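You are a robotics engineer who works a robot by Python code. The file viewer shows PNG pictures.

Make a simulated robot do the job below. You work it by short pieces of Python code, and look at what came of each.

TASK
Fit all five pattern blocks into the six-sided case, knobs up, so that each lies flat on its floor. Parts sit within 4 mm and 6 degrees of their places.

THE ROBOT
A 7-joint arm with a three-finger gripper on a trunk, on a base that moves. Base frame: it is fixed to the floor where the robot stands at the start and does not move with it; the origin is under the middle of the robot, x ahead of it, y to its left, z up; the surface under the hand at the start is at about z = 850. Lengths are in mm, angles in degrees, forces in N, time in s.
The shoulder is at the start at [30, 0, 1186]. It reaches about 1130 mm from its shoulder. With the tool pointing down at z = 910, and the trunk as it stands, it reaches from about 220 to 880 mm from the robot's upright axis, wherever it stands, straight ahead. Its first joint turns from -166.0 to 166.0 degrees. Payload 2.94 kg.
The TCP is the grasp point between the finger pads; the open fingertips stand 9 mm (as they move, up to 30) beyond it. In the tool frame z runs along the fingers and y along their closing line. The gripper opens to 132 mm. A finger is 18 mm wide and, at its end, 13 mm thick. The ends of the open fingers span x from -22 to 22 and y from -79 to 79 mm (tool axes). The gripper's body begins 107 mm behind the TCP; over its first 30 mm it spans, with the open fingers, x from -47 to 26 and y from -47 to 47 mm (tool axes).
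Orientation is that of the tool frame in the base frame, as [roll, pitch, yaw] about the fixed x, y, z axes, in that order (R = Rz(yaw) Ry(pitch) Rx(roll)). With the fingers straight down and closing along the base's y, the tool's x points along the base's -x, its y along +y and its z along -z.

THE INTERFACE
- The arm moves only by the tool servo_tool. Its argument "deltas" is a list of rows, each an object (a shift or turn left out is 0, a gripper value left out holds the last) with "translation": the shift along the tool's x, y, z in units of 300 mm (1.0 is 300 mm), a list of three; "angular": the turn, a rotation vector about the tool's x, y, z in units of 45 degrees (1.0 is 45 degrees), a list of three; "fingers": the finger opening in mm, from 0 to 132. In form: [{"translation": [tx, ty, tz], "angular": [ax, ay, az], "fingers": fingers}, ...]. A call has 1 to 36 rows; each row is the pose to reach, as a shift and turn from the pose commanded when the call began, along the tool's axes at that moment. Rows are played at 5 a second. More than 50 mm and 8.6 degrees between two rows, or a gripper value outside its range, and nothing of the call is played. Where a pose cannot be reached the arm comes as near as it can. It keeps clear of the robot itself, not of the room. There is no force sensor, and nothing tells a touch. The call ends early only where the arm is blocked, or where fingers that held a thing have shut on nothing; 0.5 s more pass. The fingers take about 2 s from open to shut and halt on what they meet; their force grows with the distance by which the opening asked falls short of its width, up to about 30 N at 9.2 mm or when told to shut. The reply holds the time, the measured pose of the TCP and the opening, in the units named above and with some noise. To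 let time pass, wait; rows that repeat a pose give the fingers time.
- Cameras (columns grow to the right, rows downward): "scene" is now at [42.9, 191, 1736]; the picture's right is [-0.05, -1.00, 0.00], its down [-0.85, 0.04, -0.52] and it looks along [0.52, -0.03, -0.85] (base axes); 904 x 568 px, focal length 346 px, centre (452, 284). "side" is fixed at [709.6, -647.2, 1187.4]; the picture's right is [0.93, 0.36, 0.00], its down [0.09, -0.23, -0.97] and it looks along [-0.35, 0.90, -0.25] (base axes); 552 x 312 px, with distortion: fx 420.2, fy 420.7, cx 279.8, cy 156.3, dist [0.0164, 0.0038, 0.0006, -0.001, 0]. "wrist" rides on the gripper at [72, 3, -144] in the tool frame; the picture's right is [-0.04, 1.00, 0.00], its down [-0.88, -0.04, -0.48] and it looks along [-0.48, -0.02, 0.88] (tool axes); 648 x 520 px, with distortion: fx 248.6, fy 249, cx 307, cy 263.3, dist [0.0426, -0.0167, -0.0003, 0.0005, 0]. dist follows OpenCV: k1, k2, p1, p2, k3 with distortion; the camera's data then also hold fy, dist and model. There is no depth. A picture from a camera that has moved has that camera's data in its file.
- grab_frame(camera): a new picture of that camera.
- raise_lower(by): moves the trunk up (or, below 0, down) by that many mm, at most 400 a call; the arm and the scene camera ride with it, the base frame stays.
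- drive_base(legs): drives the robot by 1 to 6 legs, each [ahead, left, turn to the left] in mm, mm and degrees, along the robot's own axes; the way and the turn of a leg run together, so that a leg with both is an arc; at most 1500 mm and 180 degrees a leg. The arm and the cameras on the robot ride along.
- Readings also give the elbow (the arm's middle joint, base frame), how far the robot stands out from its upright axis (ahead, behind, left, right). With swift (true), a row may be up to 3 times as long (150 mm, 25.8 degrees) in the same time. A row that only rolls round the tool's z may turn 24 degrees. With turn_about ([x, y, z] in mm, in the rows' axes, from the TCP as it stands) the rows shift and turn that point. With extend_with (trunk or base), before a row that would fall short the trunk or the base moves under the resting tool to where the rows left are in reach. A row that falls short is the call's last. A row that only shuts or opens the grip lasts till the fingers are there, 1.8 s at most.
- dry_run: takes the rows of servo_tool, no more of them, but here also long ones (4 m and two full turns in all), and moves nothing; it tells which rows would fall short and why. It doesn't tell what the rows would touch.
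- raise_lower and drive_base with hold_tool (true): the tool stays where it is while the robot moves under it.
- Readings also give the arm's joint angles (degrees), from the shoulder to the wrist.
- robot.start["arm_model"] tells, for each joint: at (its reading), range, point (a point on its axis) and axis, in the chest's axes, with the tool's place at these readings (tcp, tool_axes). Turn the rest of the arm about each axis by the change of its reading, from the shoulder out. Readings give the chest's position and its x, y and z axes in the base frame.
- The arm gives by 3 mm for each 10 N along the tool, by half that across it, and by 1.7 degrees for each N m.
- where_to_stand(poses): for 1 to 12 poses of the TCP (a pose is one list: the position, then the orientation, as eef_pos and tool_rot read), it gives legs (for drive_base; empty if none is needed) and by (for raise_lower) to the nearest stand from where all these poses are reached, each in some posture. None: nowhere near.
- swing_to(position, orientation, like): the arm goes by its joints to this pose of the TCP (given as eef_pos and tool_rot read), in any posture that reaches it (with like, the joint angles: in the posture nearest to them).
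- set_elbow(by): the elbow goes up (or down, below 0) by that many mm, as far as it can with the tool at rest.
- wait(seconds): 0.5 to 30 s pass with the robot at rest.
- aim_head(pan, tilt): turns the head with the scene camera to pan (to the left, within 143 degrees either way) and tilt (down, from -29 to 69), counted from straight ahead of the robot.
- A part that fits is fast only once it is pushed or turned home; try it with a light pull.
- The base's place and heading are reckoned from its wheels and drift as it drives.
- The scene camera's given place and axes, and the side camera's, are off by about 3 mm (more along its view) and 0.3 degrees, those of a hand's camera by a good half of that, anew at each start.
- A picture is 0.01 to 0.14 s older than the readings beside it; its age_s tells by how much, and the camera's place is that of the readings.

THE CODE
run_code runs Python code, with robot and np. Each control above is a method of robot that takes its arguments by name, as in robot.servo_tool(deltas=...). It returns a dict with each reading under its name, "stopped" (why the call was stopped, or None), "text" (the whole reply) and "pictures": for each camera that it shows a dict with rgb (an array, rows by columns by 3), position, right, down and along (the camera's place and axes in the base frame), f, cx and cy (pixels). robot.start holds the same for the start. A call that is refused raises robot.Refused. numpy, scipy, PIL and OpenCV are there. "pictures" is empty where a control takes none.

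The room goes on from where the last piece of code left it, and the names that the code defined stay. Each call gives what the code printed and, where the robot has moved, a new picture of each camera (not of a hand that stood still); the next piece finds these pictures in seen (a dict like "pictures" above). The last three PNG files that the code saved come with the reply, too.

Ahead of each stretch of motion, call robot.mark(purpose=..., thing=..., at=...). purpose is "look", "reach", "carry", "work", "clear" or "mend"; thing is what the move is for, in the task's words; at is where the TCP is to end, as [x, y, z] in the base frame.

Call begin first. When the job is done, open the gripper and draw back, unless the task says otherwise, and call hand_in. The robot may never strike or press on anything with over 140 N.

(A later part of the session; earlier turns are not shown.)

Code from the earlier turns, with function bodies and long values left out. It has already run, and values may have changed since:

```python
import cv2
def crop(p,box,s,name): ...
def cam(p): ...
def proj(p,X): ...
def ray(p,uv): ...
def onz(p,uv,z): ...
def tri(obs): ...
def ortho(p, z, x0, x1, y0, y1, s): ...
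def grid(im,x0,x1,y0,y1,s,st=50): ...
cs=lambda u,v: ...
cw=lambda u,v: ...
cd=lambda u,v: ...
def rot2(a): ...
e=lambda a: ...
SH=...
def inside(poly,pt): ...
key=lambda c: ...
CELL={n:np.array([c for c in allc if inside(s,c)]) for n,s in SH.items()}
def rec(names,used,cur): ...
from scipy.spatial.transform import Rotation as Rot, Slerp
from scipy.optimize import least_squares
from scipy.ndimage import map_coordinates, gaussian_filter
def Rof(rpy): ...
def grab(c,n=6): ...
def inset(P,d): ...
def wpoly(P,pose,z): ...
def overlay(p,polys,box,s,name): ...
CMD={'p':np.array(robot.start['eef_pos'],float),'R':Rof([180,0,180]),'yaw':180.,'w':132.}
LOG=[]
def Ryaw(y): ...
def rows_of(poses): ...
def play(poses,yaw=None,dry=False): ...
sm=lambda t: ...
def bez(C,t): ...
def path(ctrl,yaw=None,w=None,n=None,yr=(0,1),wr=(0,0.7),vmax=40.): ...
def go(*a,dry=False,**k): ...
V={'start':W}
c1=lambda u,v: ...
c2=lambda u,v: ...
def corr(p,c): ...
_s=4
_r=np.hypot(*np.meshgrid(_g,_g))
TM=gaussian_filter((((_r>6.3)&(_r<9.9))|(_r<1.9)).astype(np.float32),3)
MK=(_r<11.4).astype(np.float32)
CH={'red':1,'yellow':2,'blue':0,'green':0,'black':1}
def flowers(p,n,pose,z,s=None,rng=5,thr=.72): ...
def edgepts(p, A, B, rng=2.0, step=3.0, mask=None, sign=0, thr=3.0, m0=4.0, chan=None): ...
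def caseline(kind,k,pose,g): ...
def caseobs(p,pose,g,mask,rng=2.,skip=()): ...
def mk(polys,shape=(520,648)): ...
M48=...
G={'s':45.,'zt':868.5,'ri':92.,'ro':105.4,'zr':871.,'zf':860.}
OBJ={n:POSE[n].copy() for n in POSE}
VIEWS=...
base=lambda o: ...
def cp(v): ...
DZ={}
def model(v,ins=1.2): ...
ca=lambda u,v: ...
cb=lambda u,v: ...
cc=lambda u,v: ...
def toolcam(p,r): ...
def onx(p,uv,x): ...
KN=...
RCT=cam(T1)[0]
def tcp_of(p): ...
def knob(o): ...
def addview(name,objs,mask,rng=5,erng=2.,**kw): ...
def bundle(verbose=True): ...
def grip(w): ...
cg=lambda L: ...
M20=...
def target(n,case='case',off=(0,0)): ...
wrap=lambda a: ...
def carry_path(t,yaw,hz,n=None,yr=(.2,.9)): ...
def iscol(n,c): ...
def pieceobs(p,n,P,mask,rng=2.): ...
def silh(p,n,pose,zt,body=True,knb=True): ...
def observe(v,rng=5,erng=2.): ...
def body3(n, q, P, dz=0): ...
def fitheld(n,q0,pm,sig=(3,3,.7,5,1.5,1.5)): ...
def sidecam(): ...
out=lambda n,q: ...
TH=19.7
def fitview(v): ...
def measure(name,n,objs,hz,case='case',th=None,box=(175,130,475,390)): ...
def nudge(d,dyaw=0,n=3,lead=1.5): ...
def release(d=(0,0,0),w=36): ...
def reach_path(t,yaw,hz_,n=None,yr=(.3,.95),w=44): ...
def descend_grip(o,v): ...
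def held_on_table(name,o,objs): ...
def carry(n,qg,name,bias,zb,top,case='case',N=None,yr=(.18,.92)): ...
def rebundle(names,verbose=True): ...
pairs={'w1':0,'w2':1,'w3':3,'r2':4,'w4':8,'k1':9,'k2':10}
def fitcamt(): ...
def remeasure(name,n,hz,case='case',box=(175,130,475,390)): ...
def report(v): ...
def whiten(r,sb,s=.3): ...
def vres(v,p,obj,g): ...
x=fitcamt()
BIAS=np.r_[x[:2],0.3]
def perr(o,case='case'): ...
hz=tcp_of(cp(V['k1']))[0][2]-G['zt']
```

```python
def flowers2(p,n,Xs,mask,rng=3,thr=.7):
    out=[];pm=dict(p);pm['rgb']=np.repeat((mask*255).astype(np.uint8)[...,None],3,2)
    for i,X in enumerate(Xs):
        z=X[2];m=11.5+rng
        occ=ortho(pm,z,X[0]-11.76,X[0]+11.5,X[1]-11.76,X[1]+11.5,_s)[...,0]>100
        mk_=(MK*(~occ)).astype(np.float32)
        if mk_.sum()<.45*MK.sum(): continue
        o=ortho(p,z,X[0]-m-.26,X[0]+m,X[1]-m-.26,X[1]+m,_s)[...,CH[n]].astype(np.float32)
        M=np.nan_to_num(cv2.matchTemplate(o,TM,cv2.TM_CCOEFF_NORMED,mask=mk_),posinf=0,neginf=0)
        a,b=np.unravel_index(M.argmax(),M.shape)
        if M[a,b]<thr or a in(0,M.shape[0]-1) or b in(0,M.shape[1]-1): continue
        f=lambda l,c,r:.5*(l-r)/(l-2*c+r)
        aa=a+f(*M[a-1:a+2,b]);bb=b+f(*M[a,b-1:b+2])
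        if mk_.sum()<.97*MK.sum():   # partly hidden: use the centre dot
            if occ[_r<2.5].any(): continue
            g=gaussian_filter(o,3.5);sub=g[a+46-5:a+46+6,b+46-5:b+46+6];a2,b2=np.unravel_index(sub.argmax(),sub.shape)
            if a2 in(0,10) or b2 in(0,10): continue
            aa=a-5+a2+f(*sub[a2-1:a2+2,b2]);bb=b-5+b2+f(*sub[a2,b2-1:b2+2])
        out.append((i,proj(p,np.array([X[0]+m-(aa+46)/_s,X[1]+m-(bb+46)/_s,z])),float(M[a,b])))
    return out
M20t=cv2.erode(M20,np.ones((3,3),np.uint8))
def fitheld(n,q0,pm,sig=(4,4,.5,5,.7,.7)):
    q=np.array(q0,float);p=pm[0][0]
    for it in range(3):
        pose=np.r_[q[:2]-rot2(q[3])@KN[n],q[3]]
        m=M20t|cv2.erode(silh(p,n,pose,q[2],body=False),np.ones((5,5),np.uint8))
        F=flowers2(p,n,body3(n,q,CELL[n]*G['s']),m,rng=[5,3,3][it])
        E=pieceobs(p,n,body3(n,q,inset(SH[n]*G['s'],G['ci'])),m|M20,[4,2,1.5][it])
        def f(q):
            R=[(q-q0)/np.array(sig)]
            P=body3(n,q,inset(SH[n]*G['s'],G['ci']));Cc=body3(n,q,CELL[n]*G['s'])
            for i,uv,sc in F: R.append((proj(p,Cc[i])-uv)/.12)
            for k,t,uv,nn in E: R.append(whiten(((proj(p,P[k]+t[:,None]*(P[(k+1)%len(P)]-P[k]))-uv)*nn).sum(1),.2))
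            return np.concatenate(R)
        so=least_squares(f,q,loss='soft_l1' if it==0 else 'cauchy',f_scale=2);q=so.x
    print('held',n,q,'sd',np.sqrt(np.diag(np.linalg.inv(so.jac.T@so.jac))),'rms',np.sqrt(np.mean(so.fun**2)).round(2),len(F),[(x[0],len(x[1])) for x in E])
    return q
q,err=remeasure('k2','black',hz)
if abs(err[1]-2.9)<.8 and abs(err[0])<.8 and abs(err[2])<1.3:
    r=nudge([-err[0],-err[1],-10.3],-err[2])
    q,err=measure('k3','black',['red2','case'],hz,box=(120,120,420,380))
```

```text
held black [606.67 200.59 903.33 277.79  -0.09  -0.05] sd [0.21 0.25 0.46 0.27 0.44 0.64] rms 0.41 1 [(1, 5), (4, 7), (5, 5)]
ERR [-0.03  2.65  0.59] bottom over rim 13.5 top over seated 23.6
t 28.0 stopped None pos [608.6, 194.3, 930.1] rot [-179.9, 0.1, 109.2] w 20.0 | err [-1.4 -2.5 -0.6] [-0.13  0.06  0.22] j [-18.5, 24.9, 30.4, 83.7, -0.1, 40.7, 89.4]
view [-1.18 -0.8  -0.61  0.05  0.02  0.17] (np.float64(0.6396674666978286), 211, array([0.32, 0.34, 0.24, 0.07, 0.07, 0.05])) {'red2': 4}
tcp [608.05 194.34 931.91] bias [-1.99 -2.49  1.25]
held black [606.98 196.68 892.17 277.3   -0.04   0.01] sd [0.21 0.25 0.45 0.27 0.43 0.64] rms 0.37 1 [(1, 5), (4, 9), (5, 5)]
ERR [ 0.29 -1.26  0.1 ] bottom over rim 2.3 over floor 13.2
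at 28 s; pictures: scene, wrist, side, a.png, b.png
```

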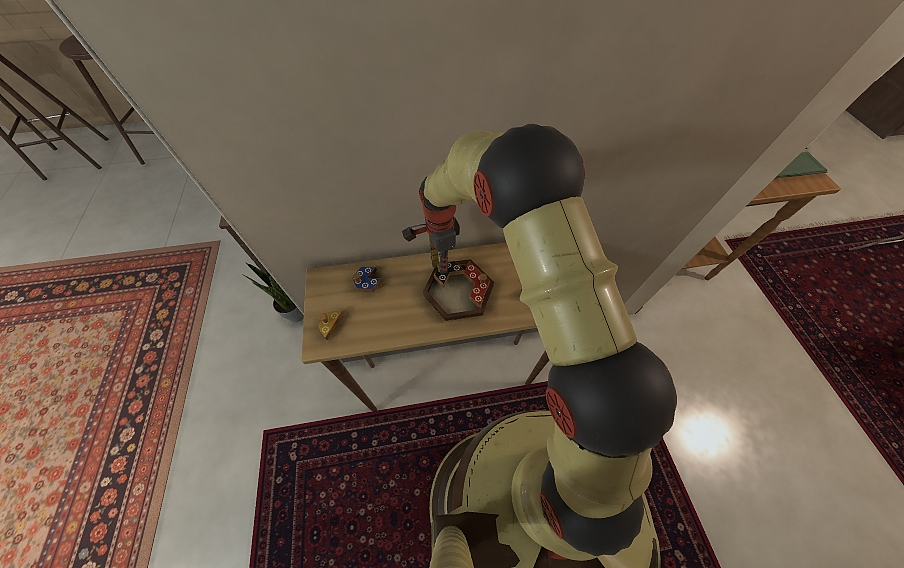

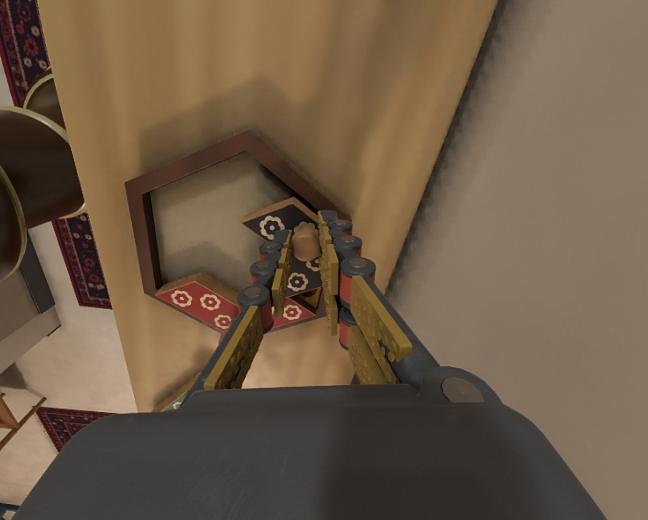

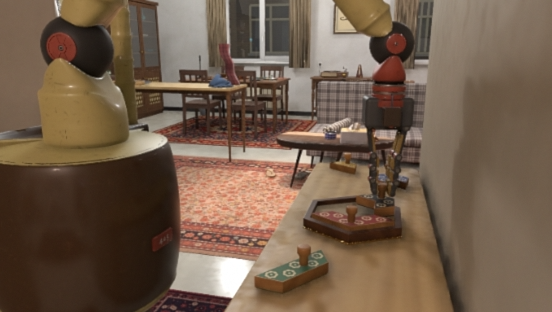

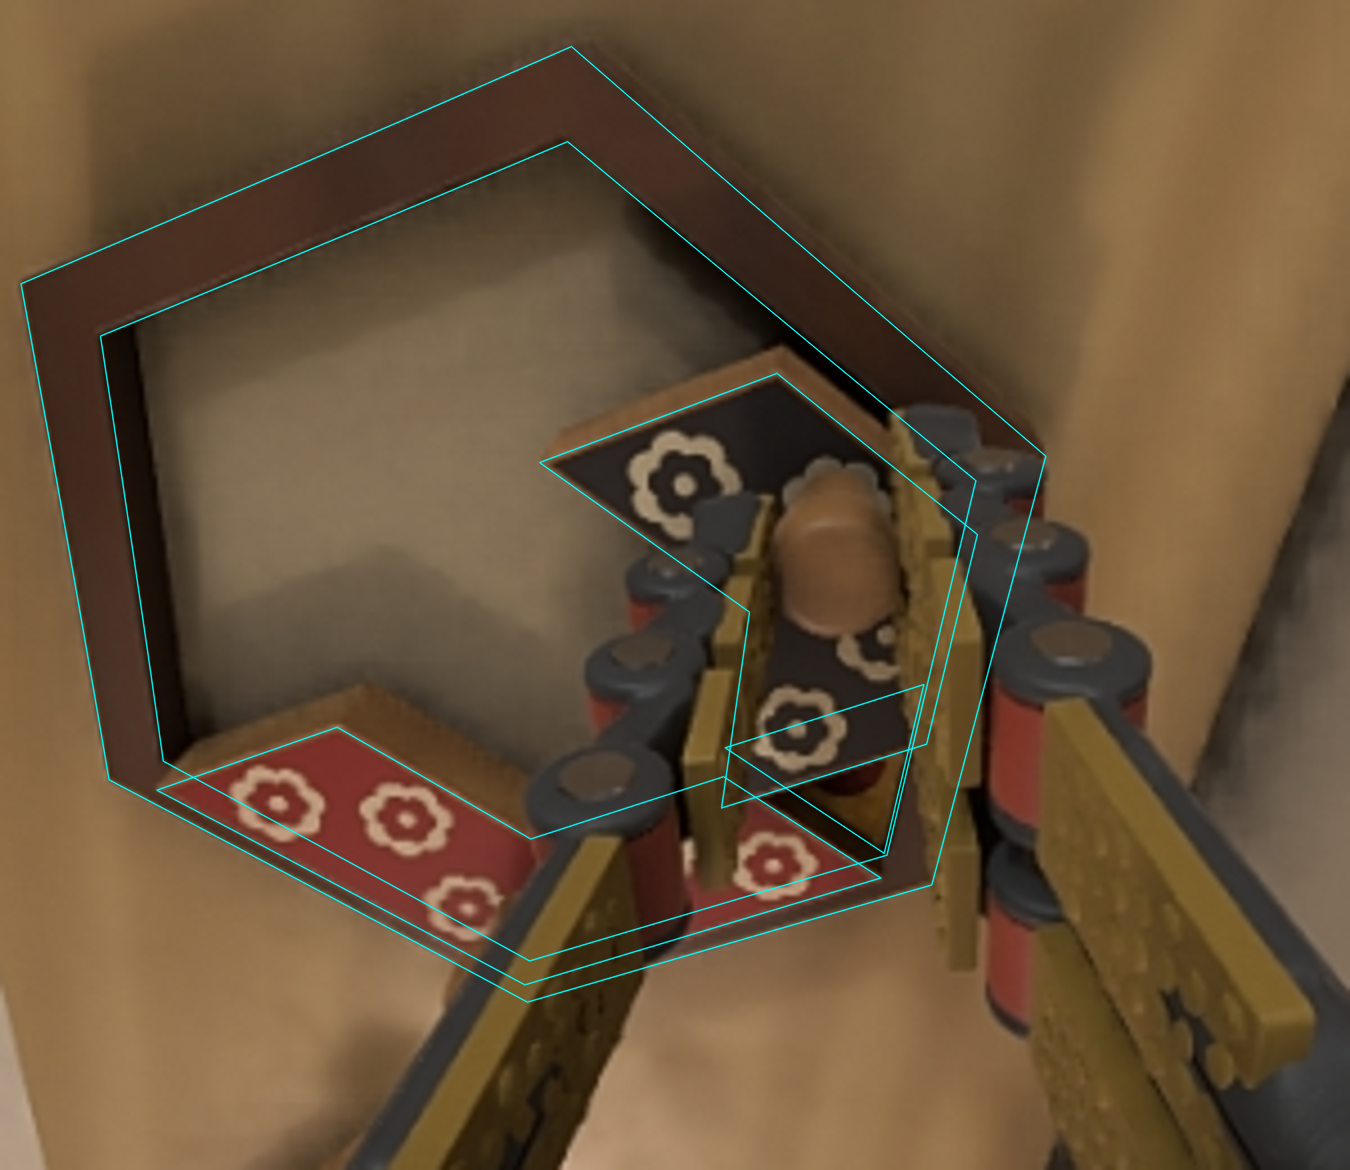

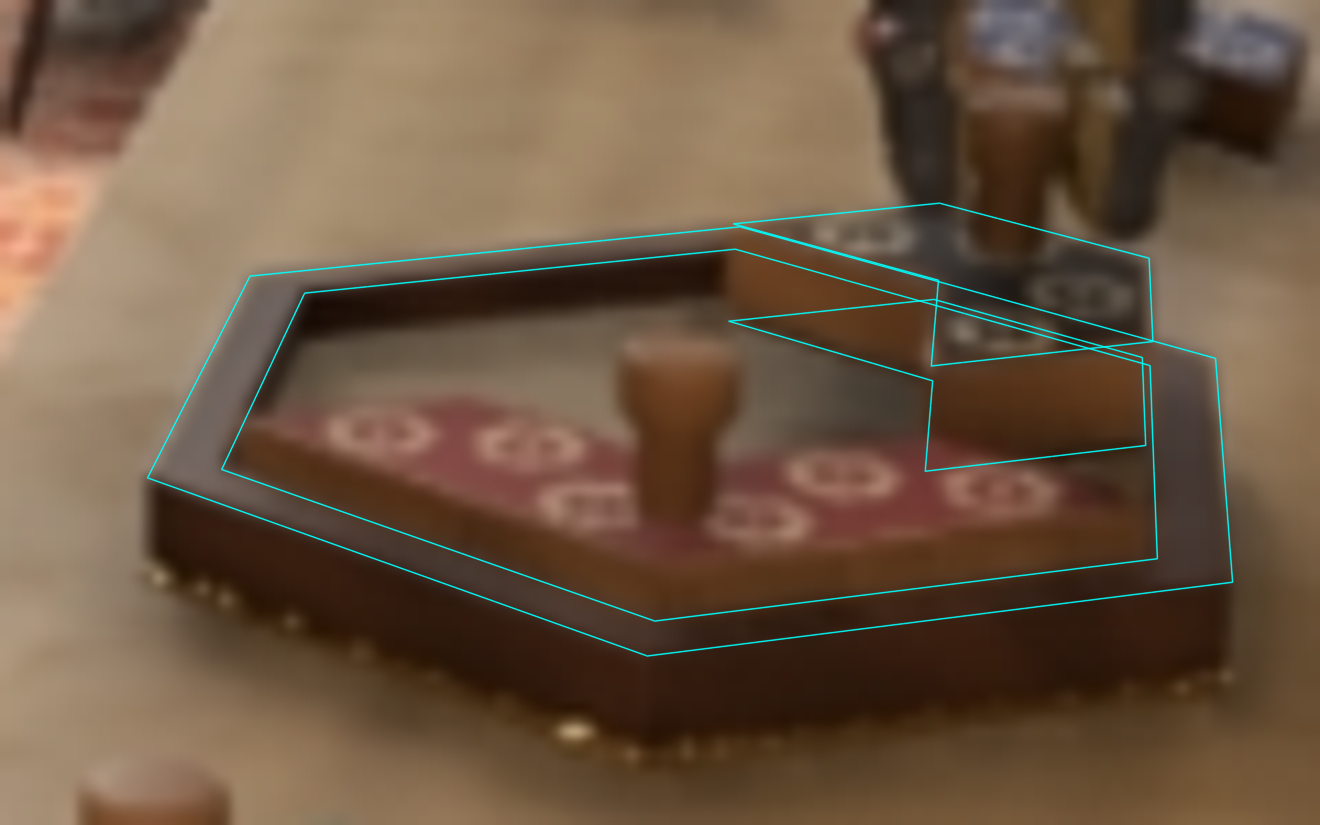

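```python
dn=grab('side',12);do=VIEWS['d1']['p']
def shift(a,b,box):
    A=a['rgb'][box[1]:box[3],box[0]:box[2]].mean(2).astype(np.float32);B=b['rgb'][box[1]:box[3],box[0]:box[2]].mean(2).astype(np.float32)
    M=np.eye(2,3,dtype=np.float32);cc,M=cv2.findTransformECC(A,B,M,cv2.MOTION_TRANSLATION,(3,100,1e-6),None,1);return round(cc,3),M[:,2]
print('red L',shift(do,dn,(316,210,345,222)),'knob',shift(do,dn,(343,204,361,226)),'case',shift(do,dn,(300,226,350,246)),'green',shift(do,dn,(250,240,335,297)))
OBJ['red3']=OBJ['red2'].copy();DZ['red3']=G['dz']
V['k3']['objs']=['red3','case'];VIEWS['k3']=V['k3'];observe(V['k3'],3,1.5);rebundle(['k3'])
print(perr('red2'),perr('red3'))
q,err=remeasure('k3','black',hz,box=(120,120,420,380))
```

```text
red L (0.99, array([0.13, 0.03], dtype=float32)) knob (0.975, array([-0.03,  0.14], dtype=float32)) case (1.0, array([-0.01, -0.03], dtype=float32)) green (1.0, array([ 0., -0.], dtype=float32))
{'s': 45.99, 'zt': 869.8, 'ri': 92.78, 'ro': 106.72, 'zr': 870.08, 'zf': 859.18, 'ci': 1.77, 'dz': 9.85}
{'green': [543.1, -109.74, -120.01], 'yellow': [456.07, 492.57, -24.12], 'black': [668.86, -38.12, 65.27], 'blue': [603.19, 416.75, -34.41], 'red': [502.2, 341.69, 186.73], 'red1': [528.14, 408.05, 190.11], 'case': [559.95, 145.45, -22.81], 'red2': [566.55, 99.89, 277.66], 'red3': [566.88, 99.64, 277.21]}
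[ 0.39 -0.87 -1.64 -0.03 -0.21 -0.14]
d1 [-0.06 -0.05  0.16  0.01 -0.   -0.04] {'green': 3, 'red2': 0} 6 rms 0.33
k3 [-0.68 -0.27 -0.87  0.02 -0.04  0.1 ] {'red3': 4} 198 rms 0.61
[1.03 0.1  0.47] [ 1.17 -0.18  0.01]
held black [607.48 196.68 892.64 277.27  -0.01   0.01] sd [0.21 0.25 0.45 0.26 0.43 0.64] rms 0.37 1 [(1, 5), (4, 9), (5, 5)]
ERR [ 0.6  -1.05  0.07] bottom over rim 2.9 top over seated 13.0
at 28 s; pictures: a.png, b.png
```

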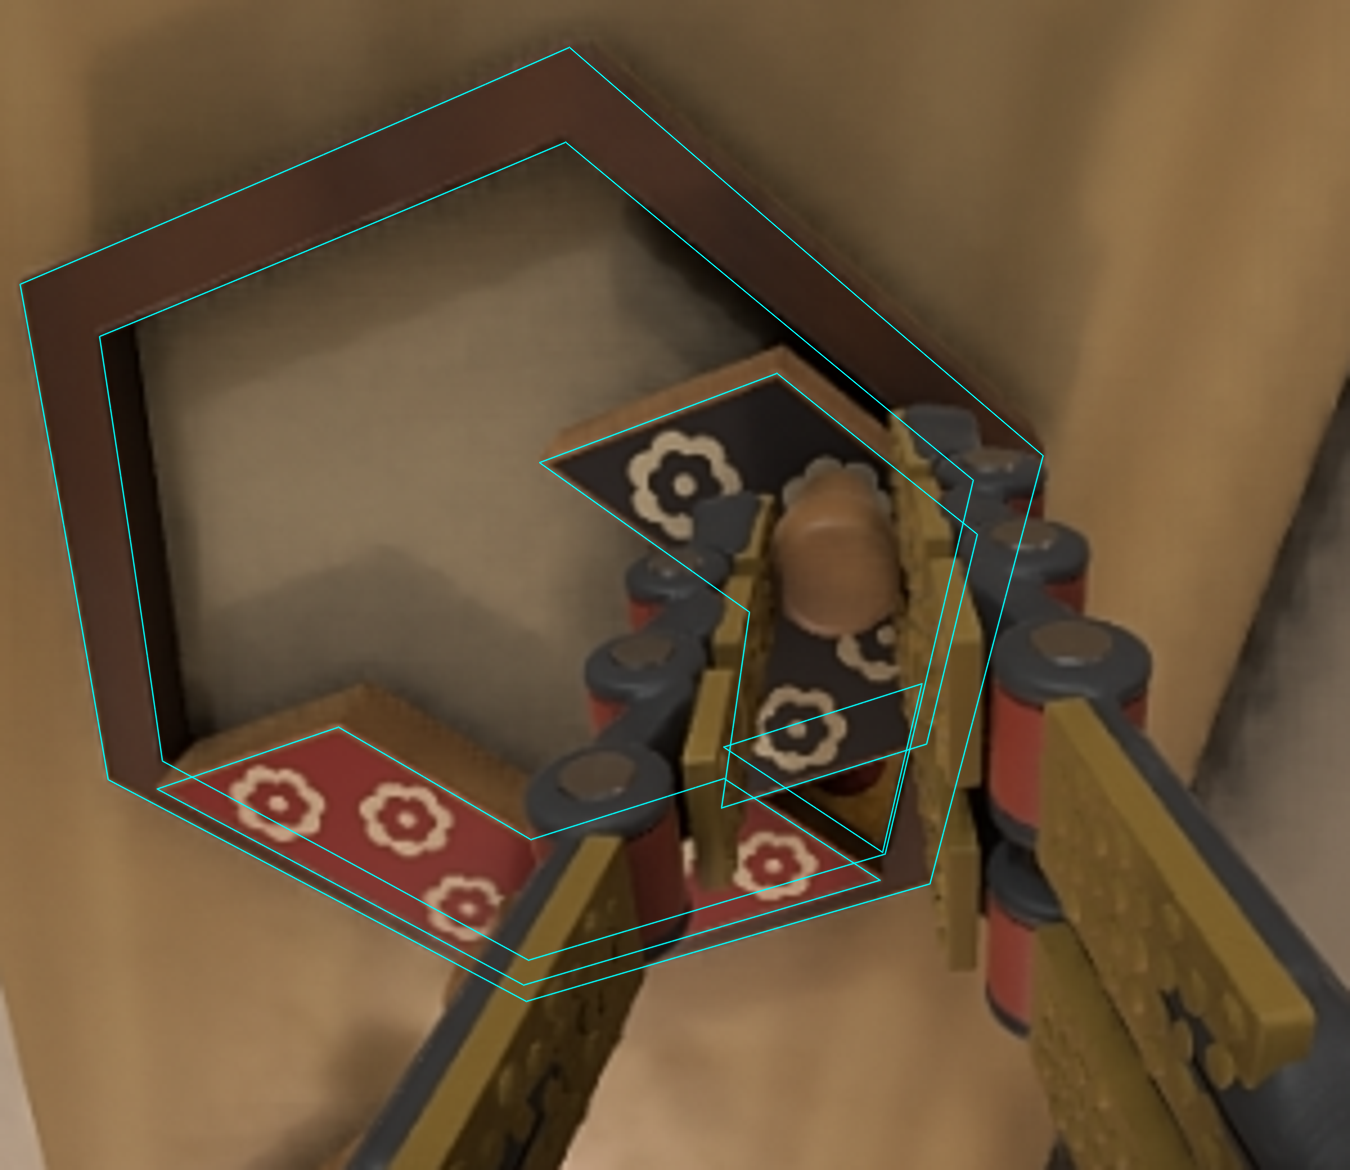

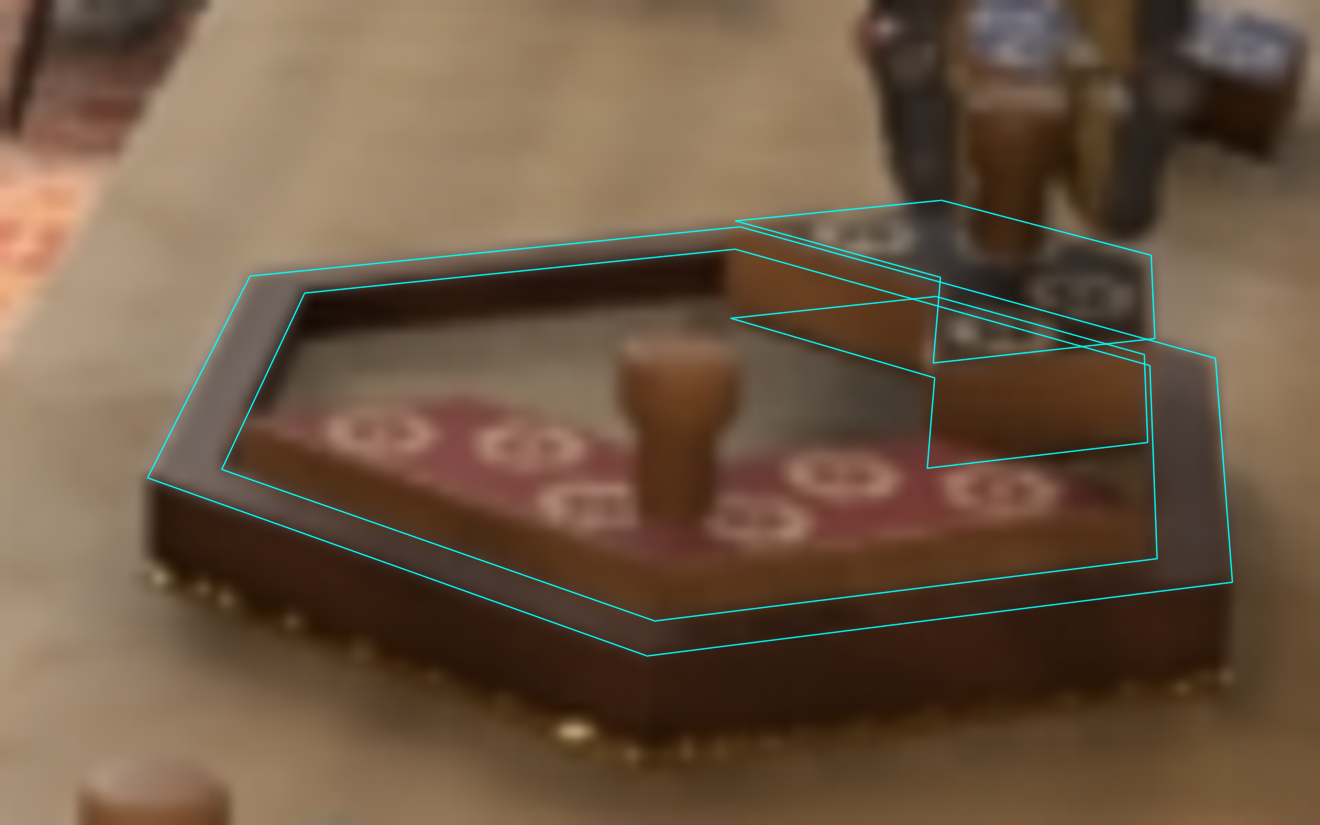

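```python
v=VIEWS['k1'];p=cp(v)
P=wpoly(SH['green']*G['s'],OBJ['green'],G['zt'])
for k in range(4):
    A,B=P[k],P[(k+1)%4];d=(B-A)/np.linalg.norm(B-A);ni=np.array([-d[1],d[0],0])
    ts={0:np.r_[np.linspace(.05,.25,30),np.linspace(.55,.8,30)],1:np.linspace(.6,.9,20),2:np.linspace(.1,.9,60),3:np.linspace(.15,.85,30)}[k]
    ds_=np.arange(-1,3.01,.25)
    uv=proj(p,A+ts[:,None,None]*(B-A)+ds_[None,:,None]*ni)
    print('edge',k,'side visible',(p['position']-A)@ni<0)
    for c in range(2): print(map_coordinates(p['rgb'][...,c].astype(float),[uv[...,1],uv[...,0]],order=3).mean(0).round(0))
print(ds_)
crop(V['k3']['p'],(230,170,350,335),8,'a.png');crop(p,(395,130,490,235),12,'b.png')
```

```text
edge 0 side visible False
[115. 114. 113. 112. 111. 109. 109. 110. 110. 106.  97.  84.  71.  62.  57.  55.  54.]
[89. 88. 87. 86. 85. 85. 85. 88. 91. 92. 88. 81. 75. 71. 71. 72. 74.]
edge 1 side visible False
[ 88.  92.  95.  95.  94.  94. 102. 121. 136. 136. 119.  93.  71.  61.  58.  56.  55.]
[ 62.  64.  67.  66.  64.  62.  67.  83.  99. 105.  98.  86.  77.  78.  81.  83.  83.]
edge 2 side visible True
[ 92.  92.  92.  92.  94. 100. 109. 119. 124. 118. 104.  85.  70.  60.  56.  54.  54.]
[55. 55. 54. 54. 55. 61. 72. 85. 94. 95. 88. 79. 72. 70. 71. 73. 74.]
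edge 3 side visible True
[ 69.  70.  71.  70.  69.  71.  80.  96. 111. 115. 106.  89.  74.  65.  61.  59.  59.]
[48. 47. 47. 45. 43. 44. 53. 71. 89. 98. 95. 86. 79. 76. 78. 79. 81.]
[-1.   -0.75 -0.5  -0.25  0.    0.25  0.5   0.75  1.    1.25  1.5   1.75  2.    2.25  2.5   2.75  3.  ]
at 28 s; pictures: a.png, b.png
```

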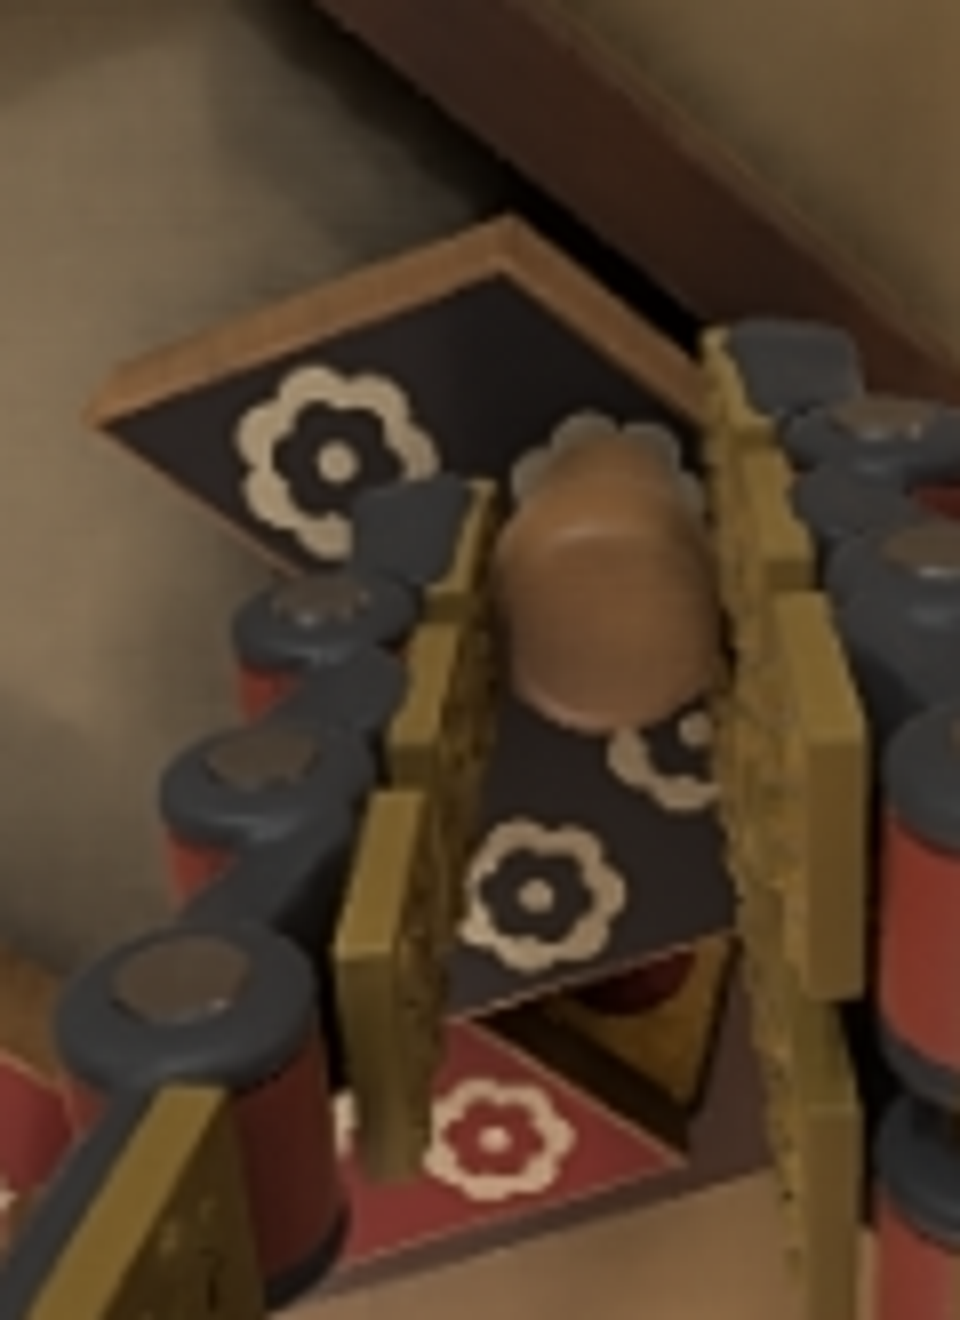

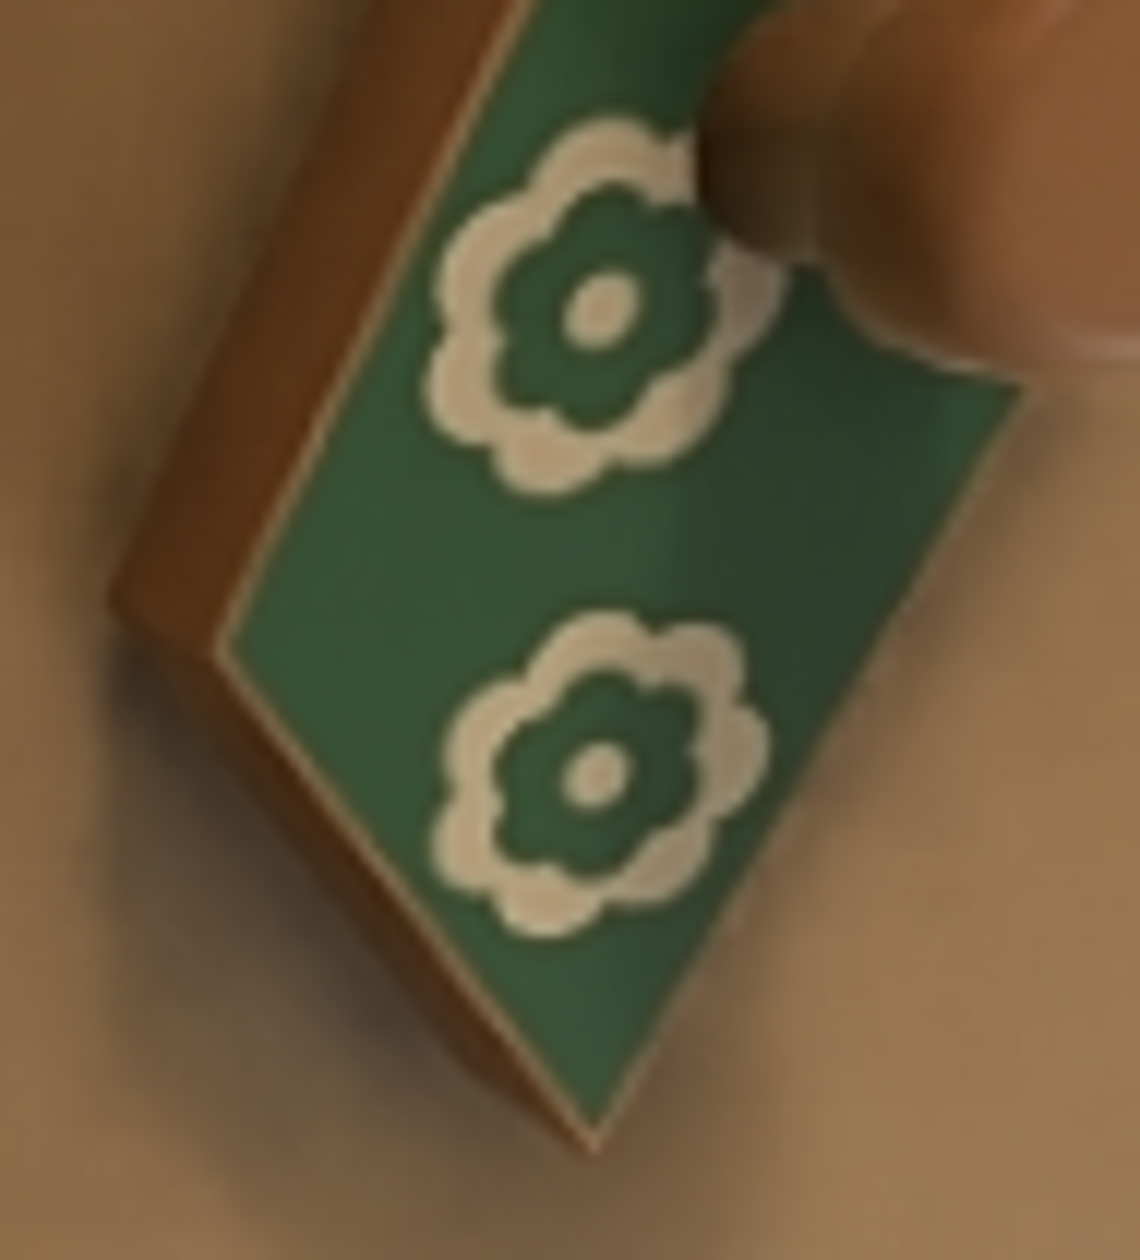

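```python
def seq(L,dyaw=0):
    a=CMD['p'].copy();y=CMD['yaw']+dyaw
    return play([(a+np.array(d,float),Ryaw(y),None) for d in L],y)
dprev=dn
r=seq([(-2.6,1.0,-.3),(-2.9,1.1,-2),(-2.9,1.1,-6),(-2.2,1.3,-10),(-.3,1.9,-11.5),(.6,2.2,-11.8)])
q,err=measure('k4','black',['red3','case'],hz,box=(120,120,420,380))
def casecheck():
    d=grab('side',10);print('case shift in side picture',shift(do,d,(300,228,350,246)),shift(do,d,(350,229,405,246)));return d
dn=casecheck();print('red',shift(dprev,dn,(316,210,345,222)))
```

```text
t 29.5 stopped None pos [610.4, 198.0, 919.1] rot [-179.9, 0.1, 109.2] w 20.0 | err [-0.2 -1.   0.2] [-0.13  0.06  0.22] j [-18.8, 26.0, 30.7, 83.2, -0.1, 39.8, 89.6]
view [ 0.14 -1.14 -0.1   0.04 -0.05  0.06] (np.float64(0.5668563837413082), 210, array([0.3 , 0.31, 0.22, 0.07, 0.06, 0.04])) {'red3': 3}
tcp [608.8  197.17 920.39] bias [-1.84 -1.86  1.53]
held black [607.92 199.6  880.69 277.17   0.04   0.05] sd [0.18 0.21 0.45 0.23 0.4  0.56] rms 0.32 1 [(1, 5), (3, 2), (4, 10), (5, 5)]
ERR [ 1.04  1.87 -0.02] bottom over rim -9.1 over floor 1.8
case shift in side picture (1.0, array([ 0.  , -0.02], dtype=float32)) (0.997, array([0., 0.], dtype=float32))
red (1.0, array([-0.01, -0.01], dtype=float32))
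at 29 s; pictures: scene, wrist, side, a.png, b.png
```

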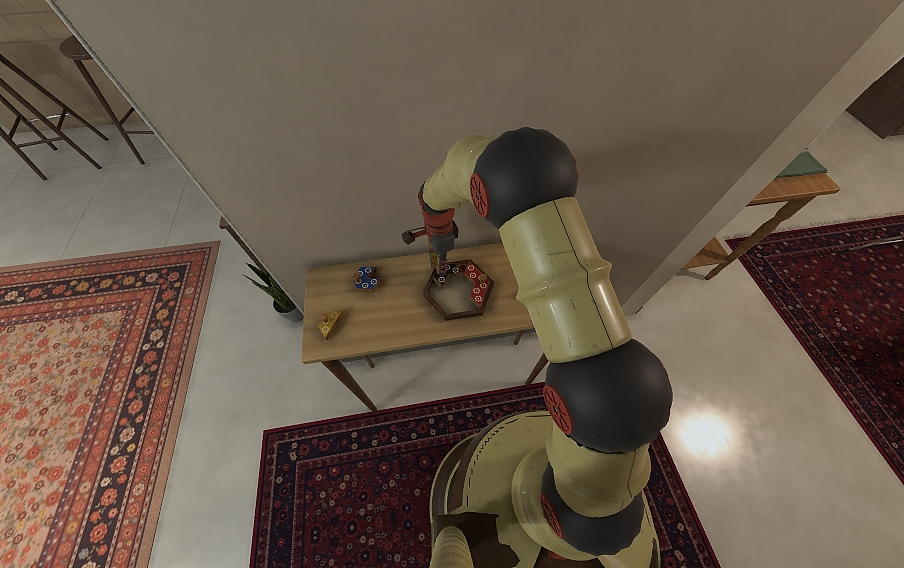

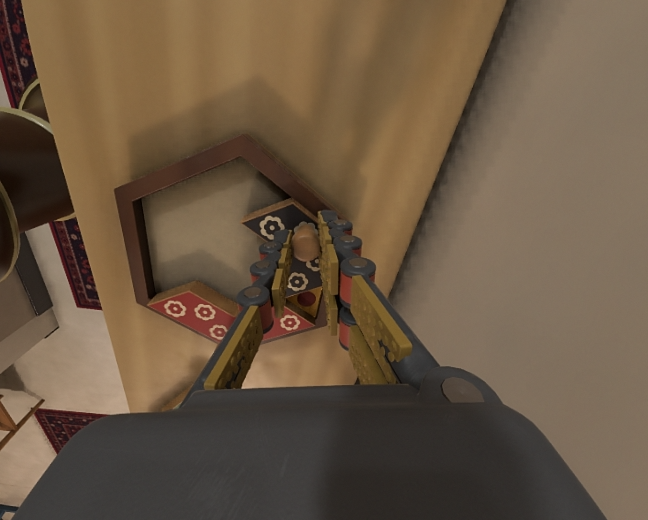

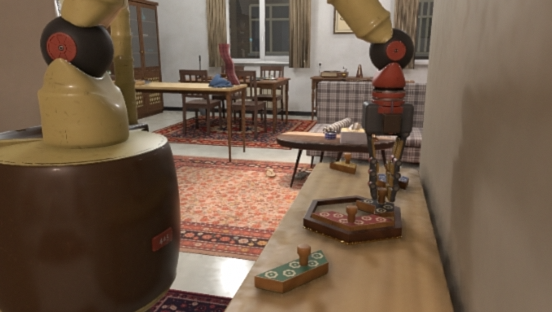

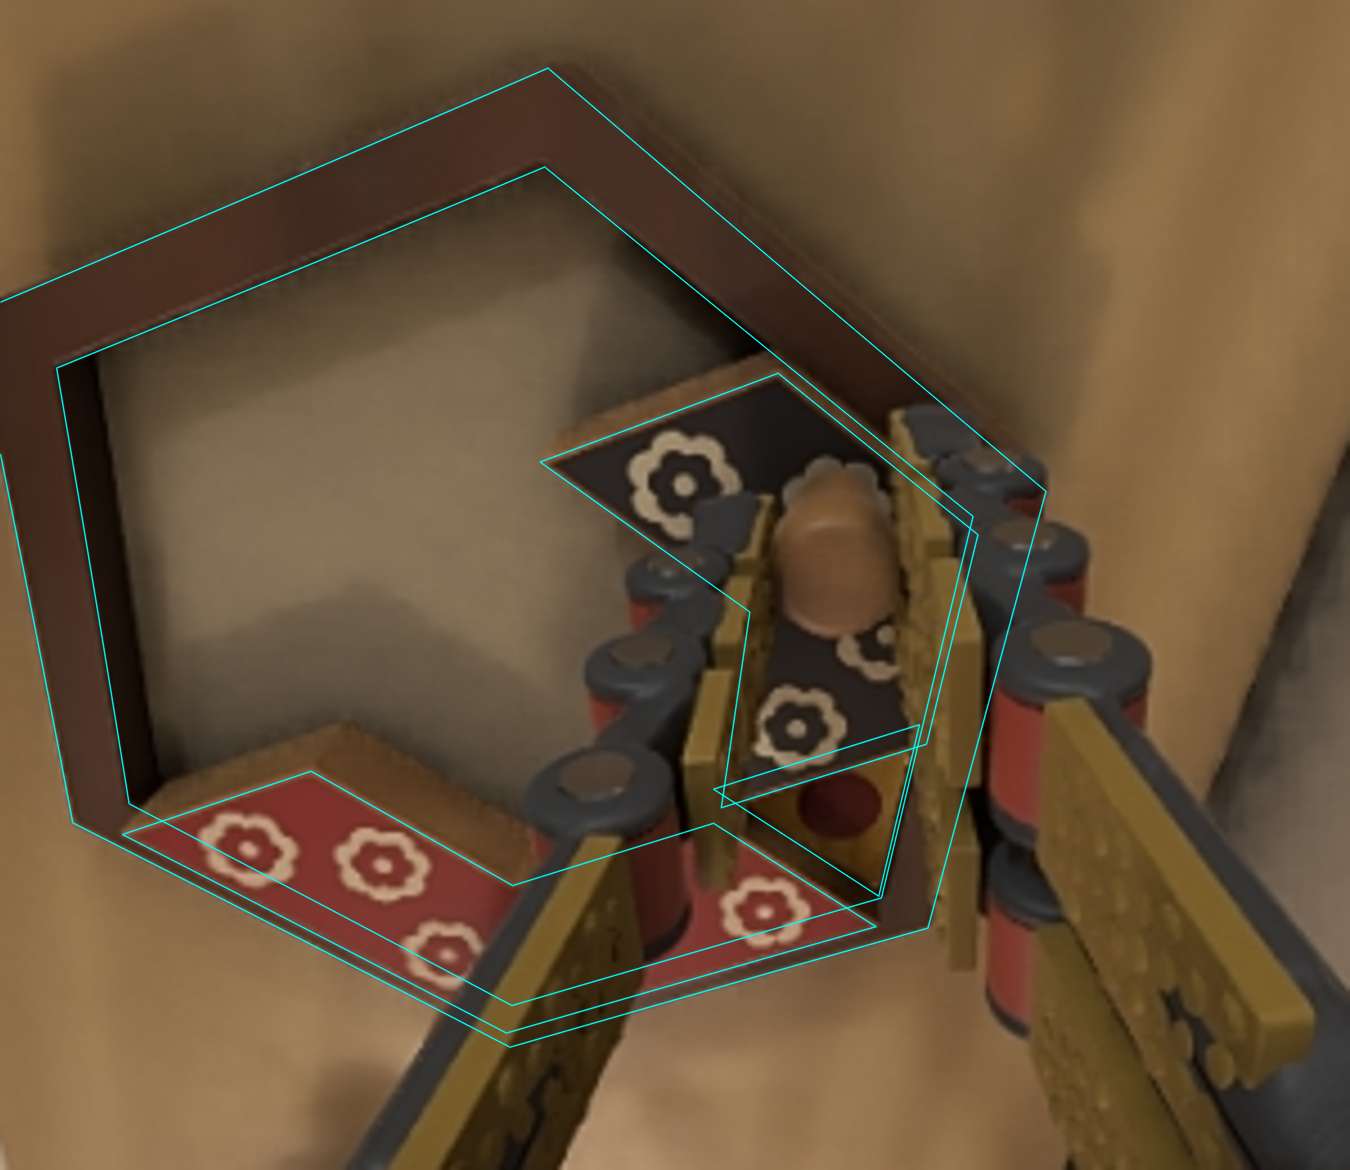

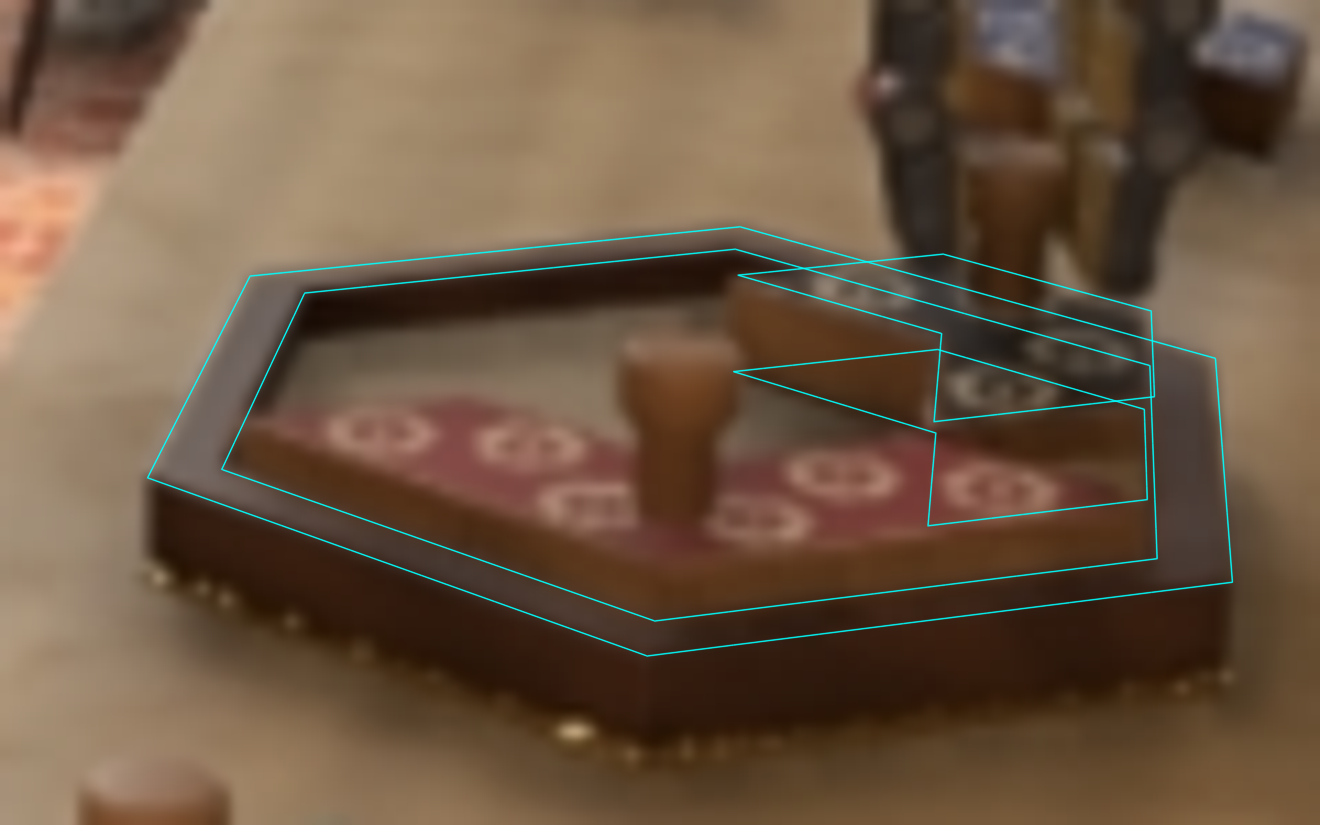

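```python
Xg,rs=tri([(cp(VIEWS['w4']),np.array([150+1013/3.3-.5,60+266/3.3-.5])),(cp(VIEWS['w0']),cw(287,431)),(cp(VIEWS['d0']),cd(444,697))]);print(Xg,rs,rot2(-OBJ['green'][2])@(Xg[:2]-OBJ['green'][:2]))
r=seq([(.4,-.1,-1.7)])
robot.mark(purpose='clear',thing='black pattern block',at=[608,197,965])
r=release()
def reach(o,yaw,top=975,n=None,z=944.,w=44):
    k=knob(o);tgt=np.r_[k,z]
    ps,yaw=reach_path(tgt-BIAS,yaw,top,n=n,w=w);dr=play(ps,dry=True)['text'];print(len(ps),dr);assert dr.startswith('every')
    robot.mark(purpose='reach',thing=base(o)+' pattern block',at=[k[0],k[1],908.5])
    return play(ps,yaw)
r=reach('green',135)
M44=M48|mk([[(278,229),(256,229),(207,293),(209,325),(172,410),(229,390),(249,325),(280,255)],[(332,207),(354,207),(408,262),(446,370),(374,386),(334,275)]])
v=addview('w5',['green'],M44);rebundle(['w5'])
def kcirc(o): return wpoly(KN[base(o)]+np.array([e(a) for a in range(0,360,20)])*10.5,OBJ[o],G['zt']+DZ.get(o,0)+27.5)
print(tcp_of(cp(v))[0]-CMD['p'],knob('green'))
overlay(cp(v),model(v,.65)+[kcirc('green')],(190,140,440,320),6,'a.png')
```

```text
[531.11 -89.67 898.66] [array([0.6, 0.6]), array([-0. ,  0.4]), array([-0.3,  0.5])] [-11.38 -20.43]
t 29.9 stopped None pos [610.4, 198.0, 918.8] rot [-179.9, 0.1, 109.2] w 20.0 | err [-0.6 -0.9  1.6] [-0.13  0.06  0.22] j [-18.8, 26.0, 30.7, 83.1, -0.1, 39.8, 89.6]
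t 30.7 stopped None pos [609.8, 197.3, 917.3] rot [-179.8, 0.1, 109.2] w 36.2 | err [-1.2 -1.6  0.1] [-0.16  0.16  0.22] j [-18.8, 26.1, 30.7, 83.1, -0.2, 39.8, 89.7]
23 every row is in reach
t 36.2 stopped None pos [530.1, -88.7, 944.2] rot [-179.8, 0.0, 134.9] w 44.2 | err [-2.5 -1.5  0.5] [-0.14  0.14 -0.1 ] j [10.2, 11.6, 35.4, 98.7, 0.0, 34.2, 34.9]
{'s': 45.97, 'zt': 869.89, 'ri': 92.74, 'ro': 106.67, 'zr': 870.18, 'zf': 859.29, 'ci': 1.77, 'dz': 9.85}
{'green': [543.15, -109.59, -120.0], 'yellow': [456.17, 492.49, -24.12], 'black': [668.86, -38.0, 65.27], 'blue': [603.23, 416.69, -34.41], 'red': [502.28, 341.66, 186.73], 'red1': [528.2, 408.0, 190.11], 'case': [559.99, 145.5, -22.81], 'red2': [566.58, 99.96, 277.66], 'red3': [566.9, 99.71, 277.2]}
[ 0.37 -0.75 -1.61 -0.03 -0.21 -0.15]
k3 [-0.66 -0.36 -0.91  0.02 -0.05  0.1 ] {'red3': 4} 198 rms 0.61
w5 [-0.18  0.3  -0.03  0.01  0.03 -0.07] {'green': 0} 64 rms 0.31
[-2.57 -2.08  1.83] [530.6  -88.95]
at 36 s; pictures: scene, wrist, side, a.png
```

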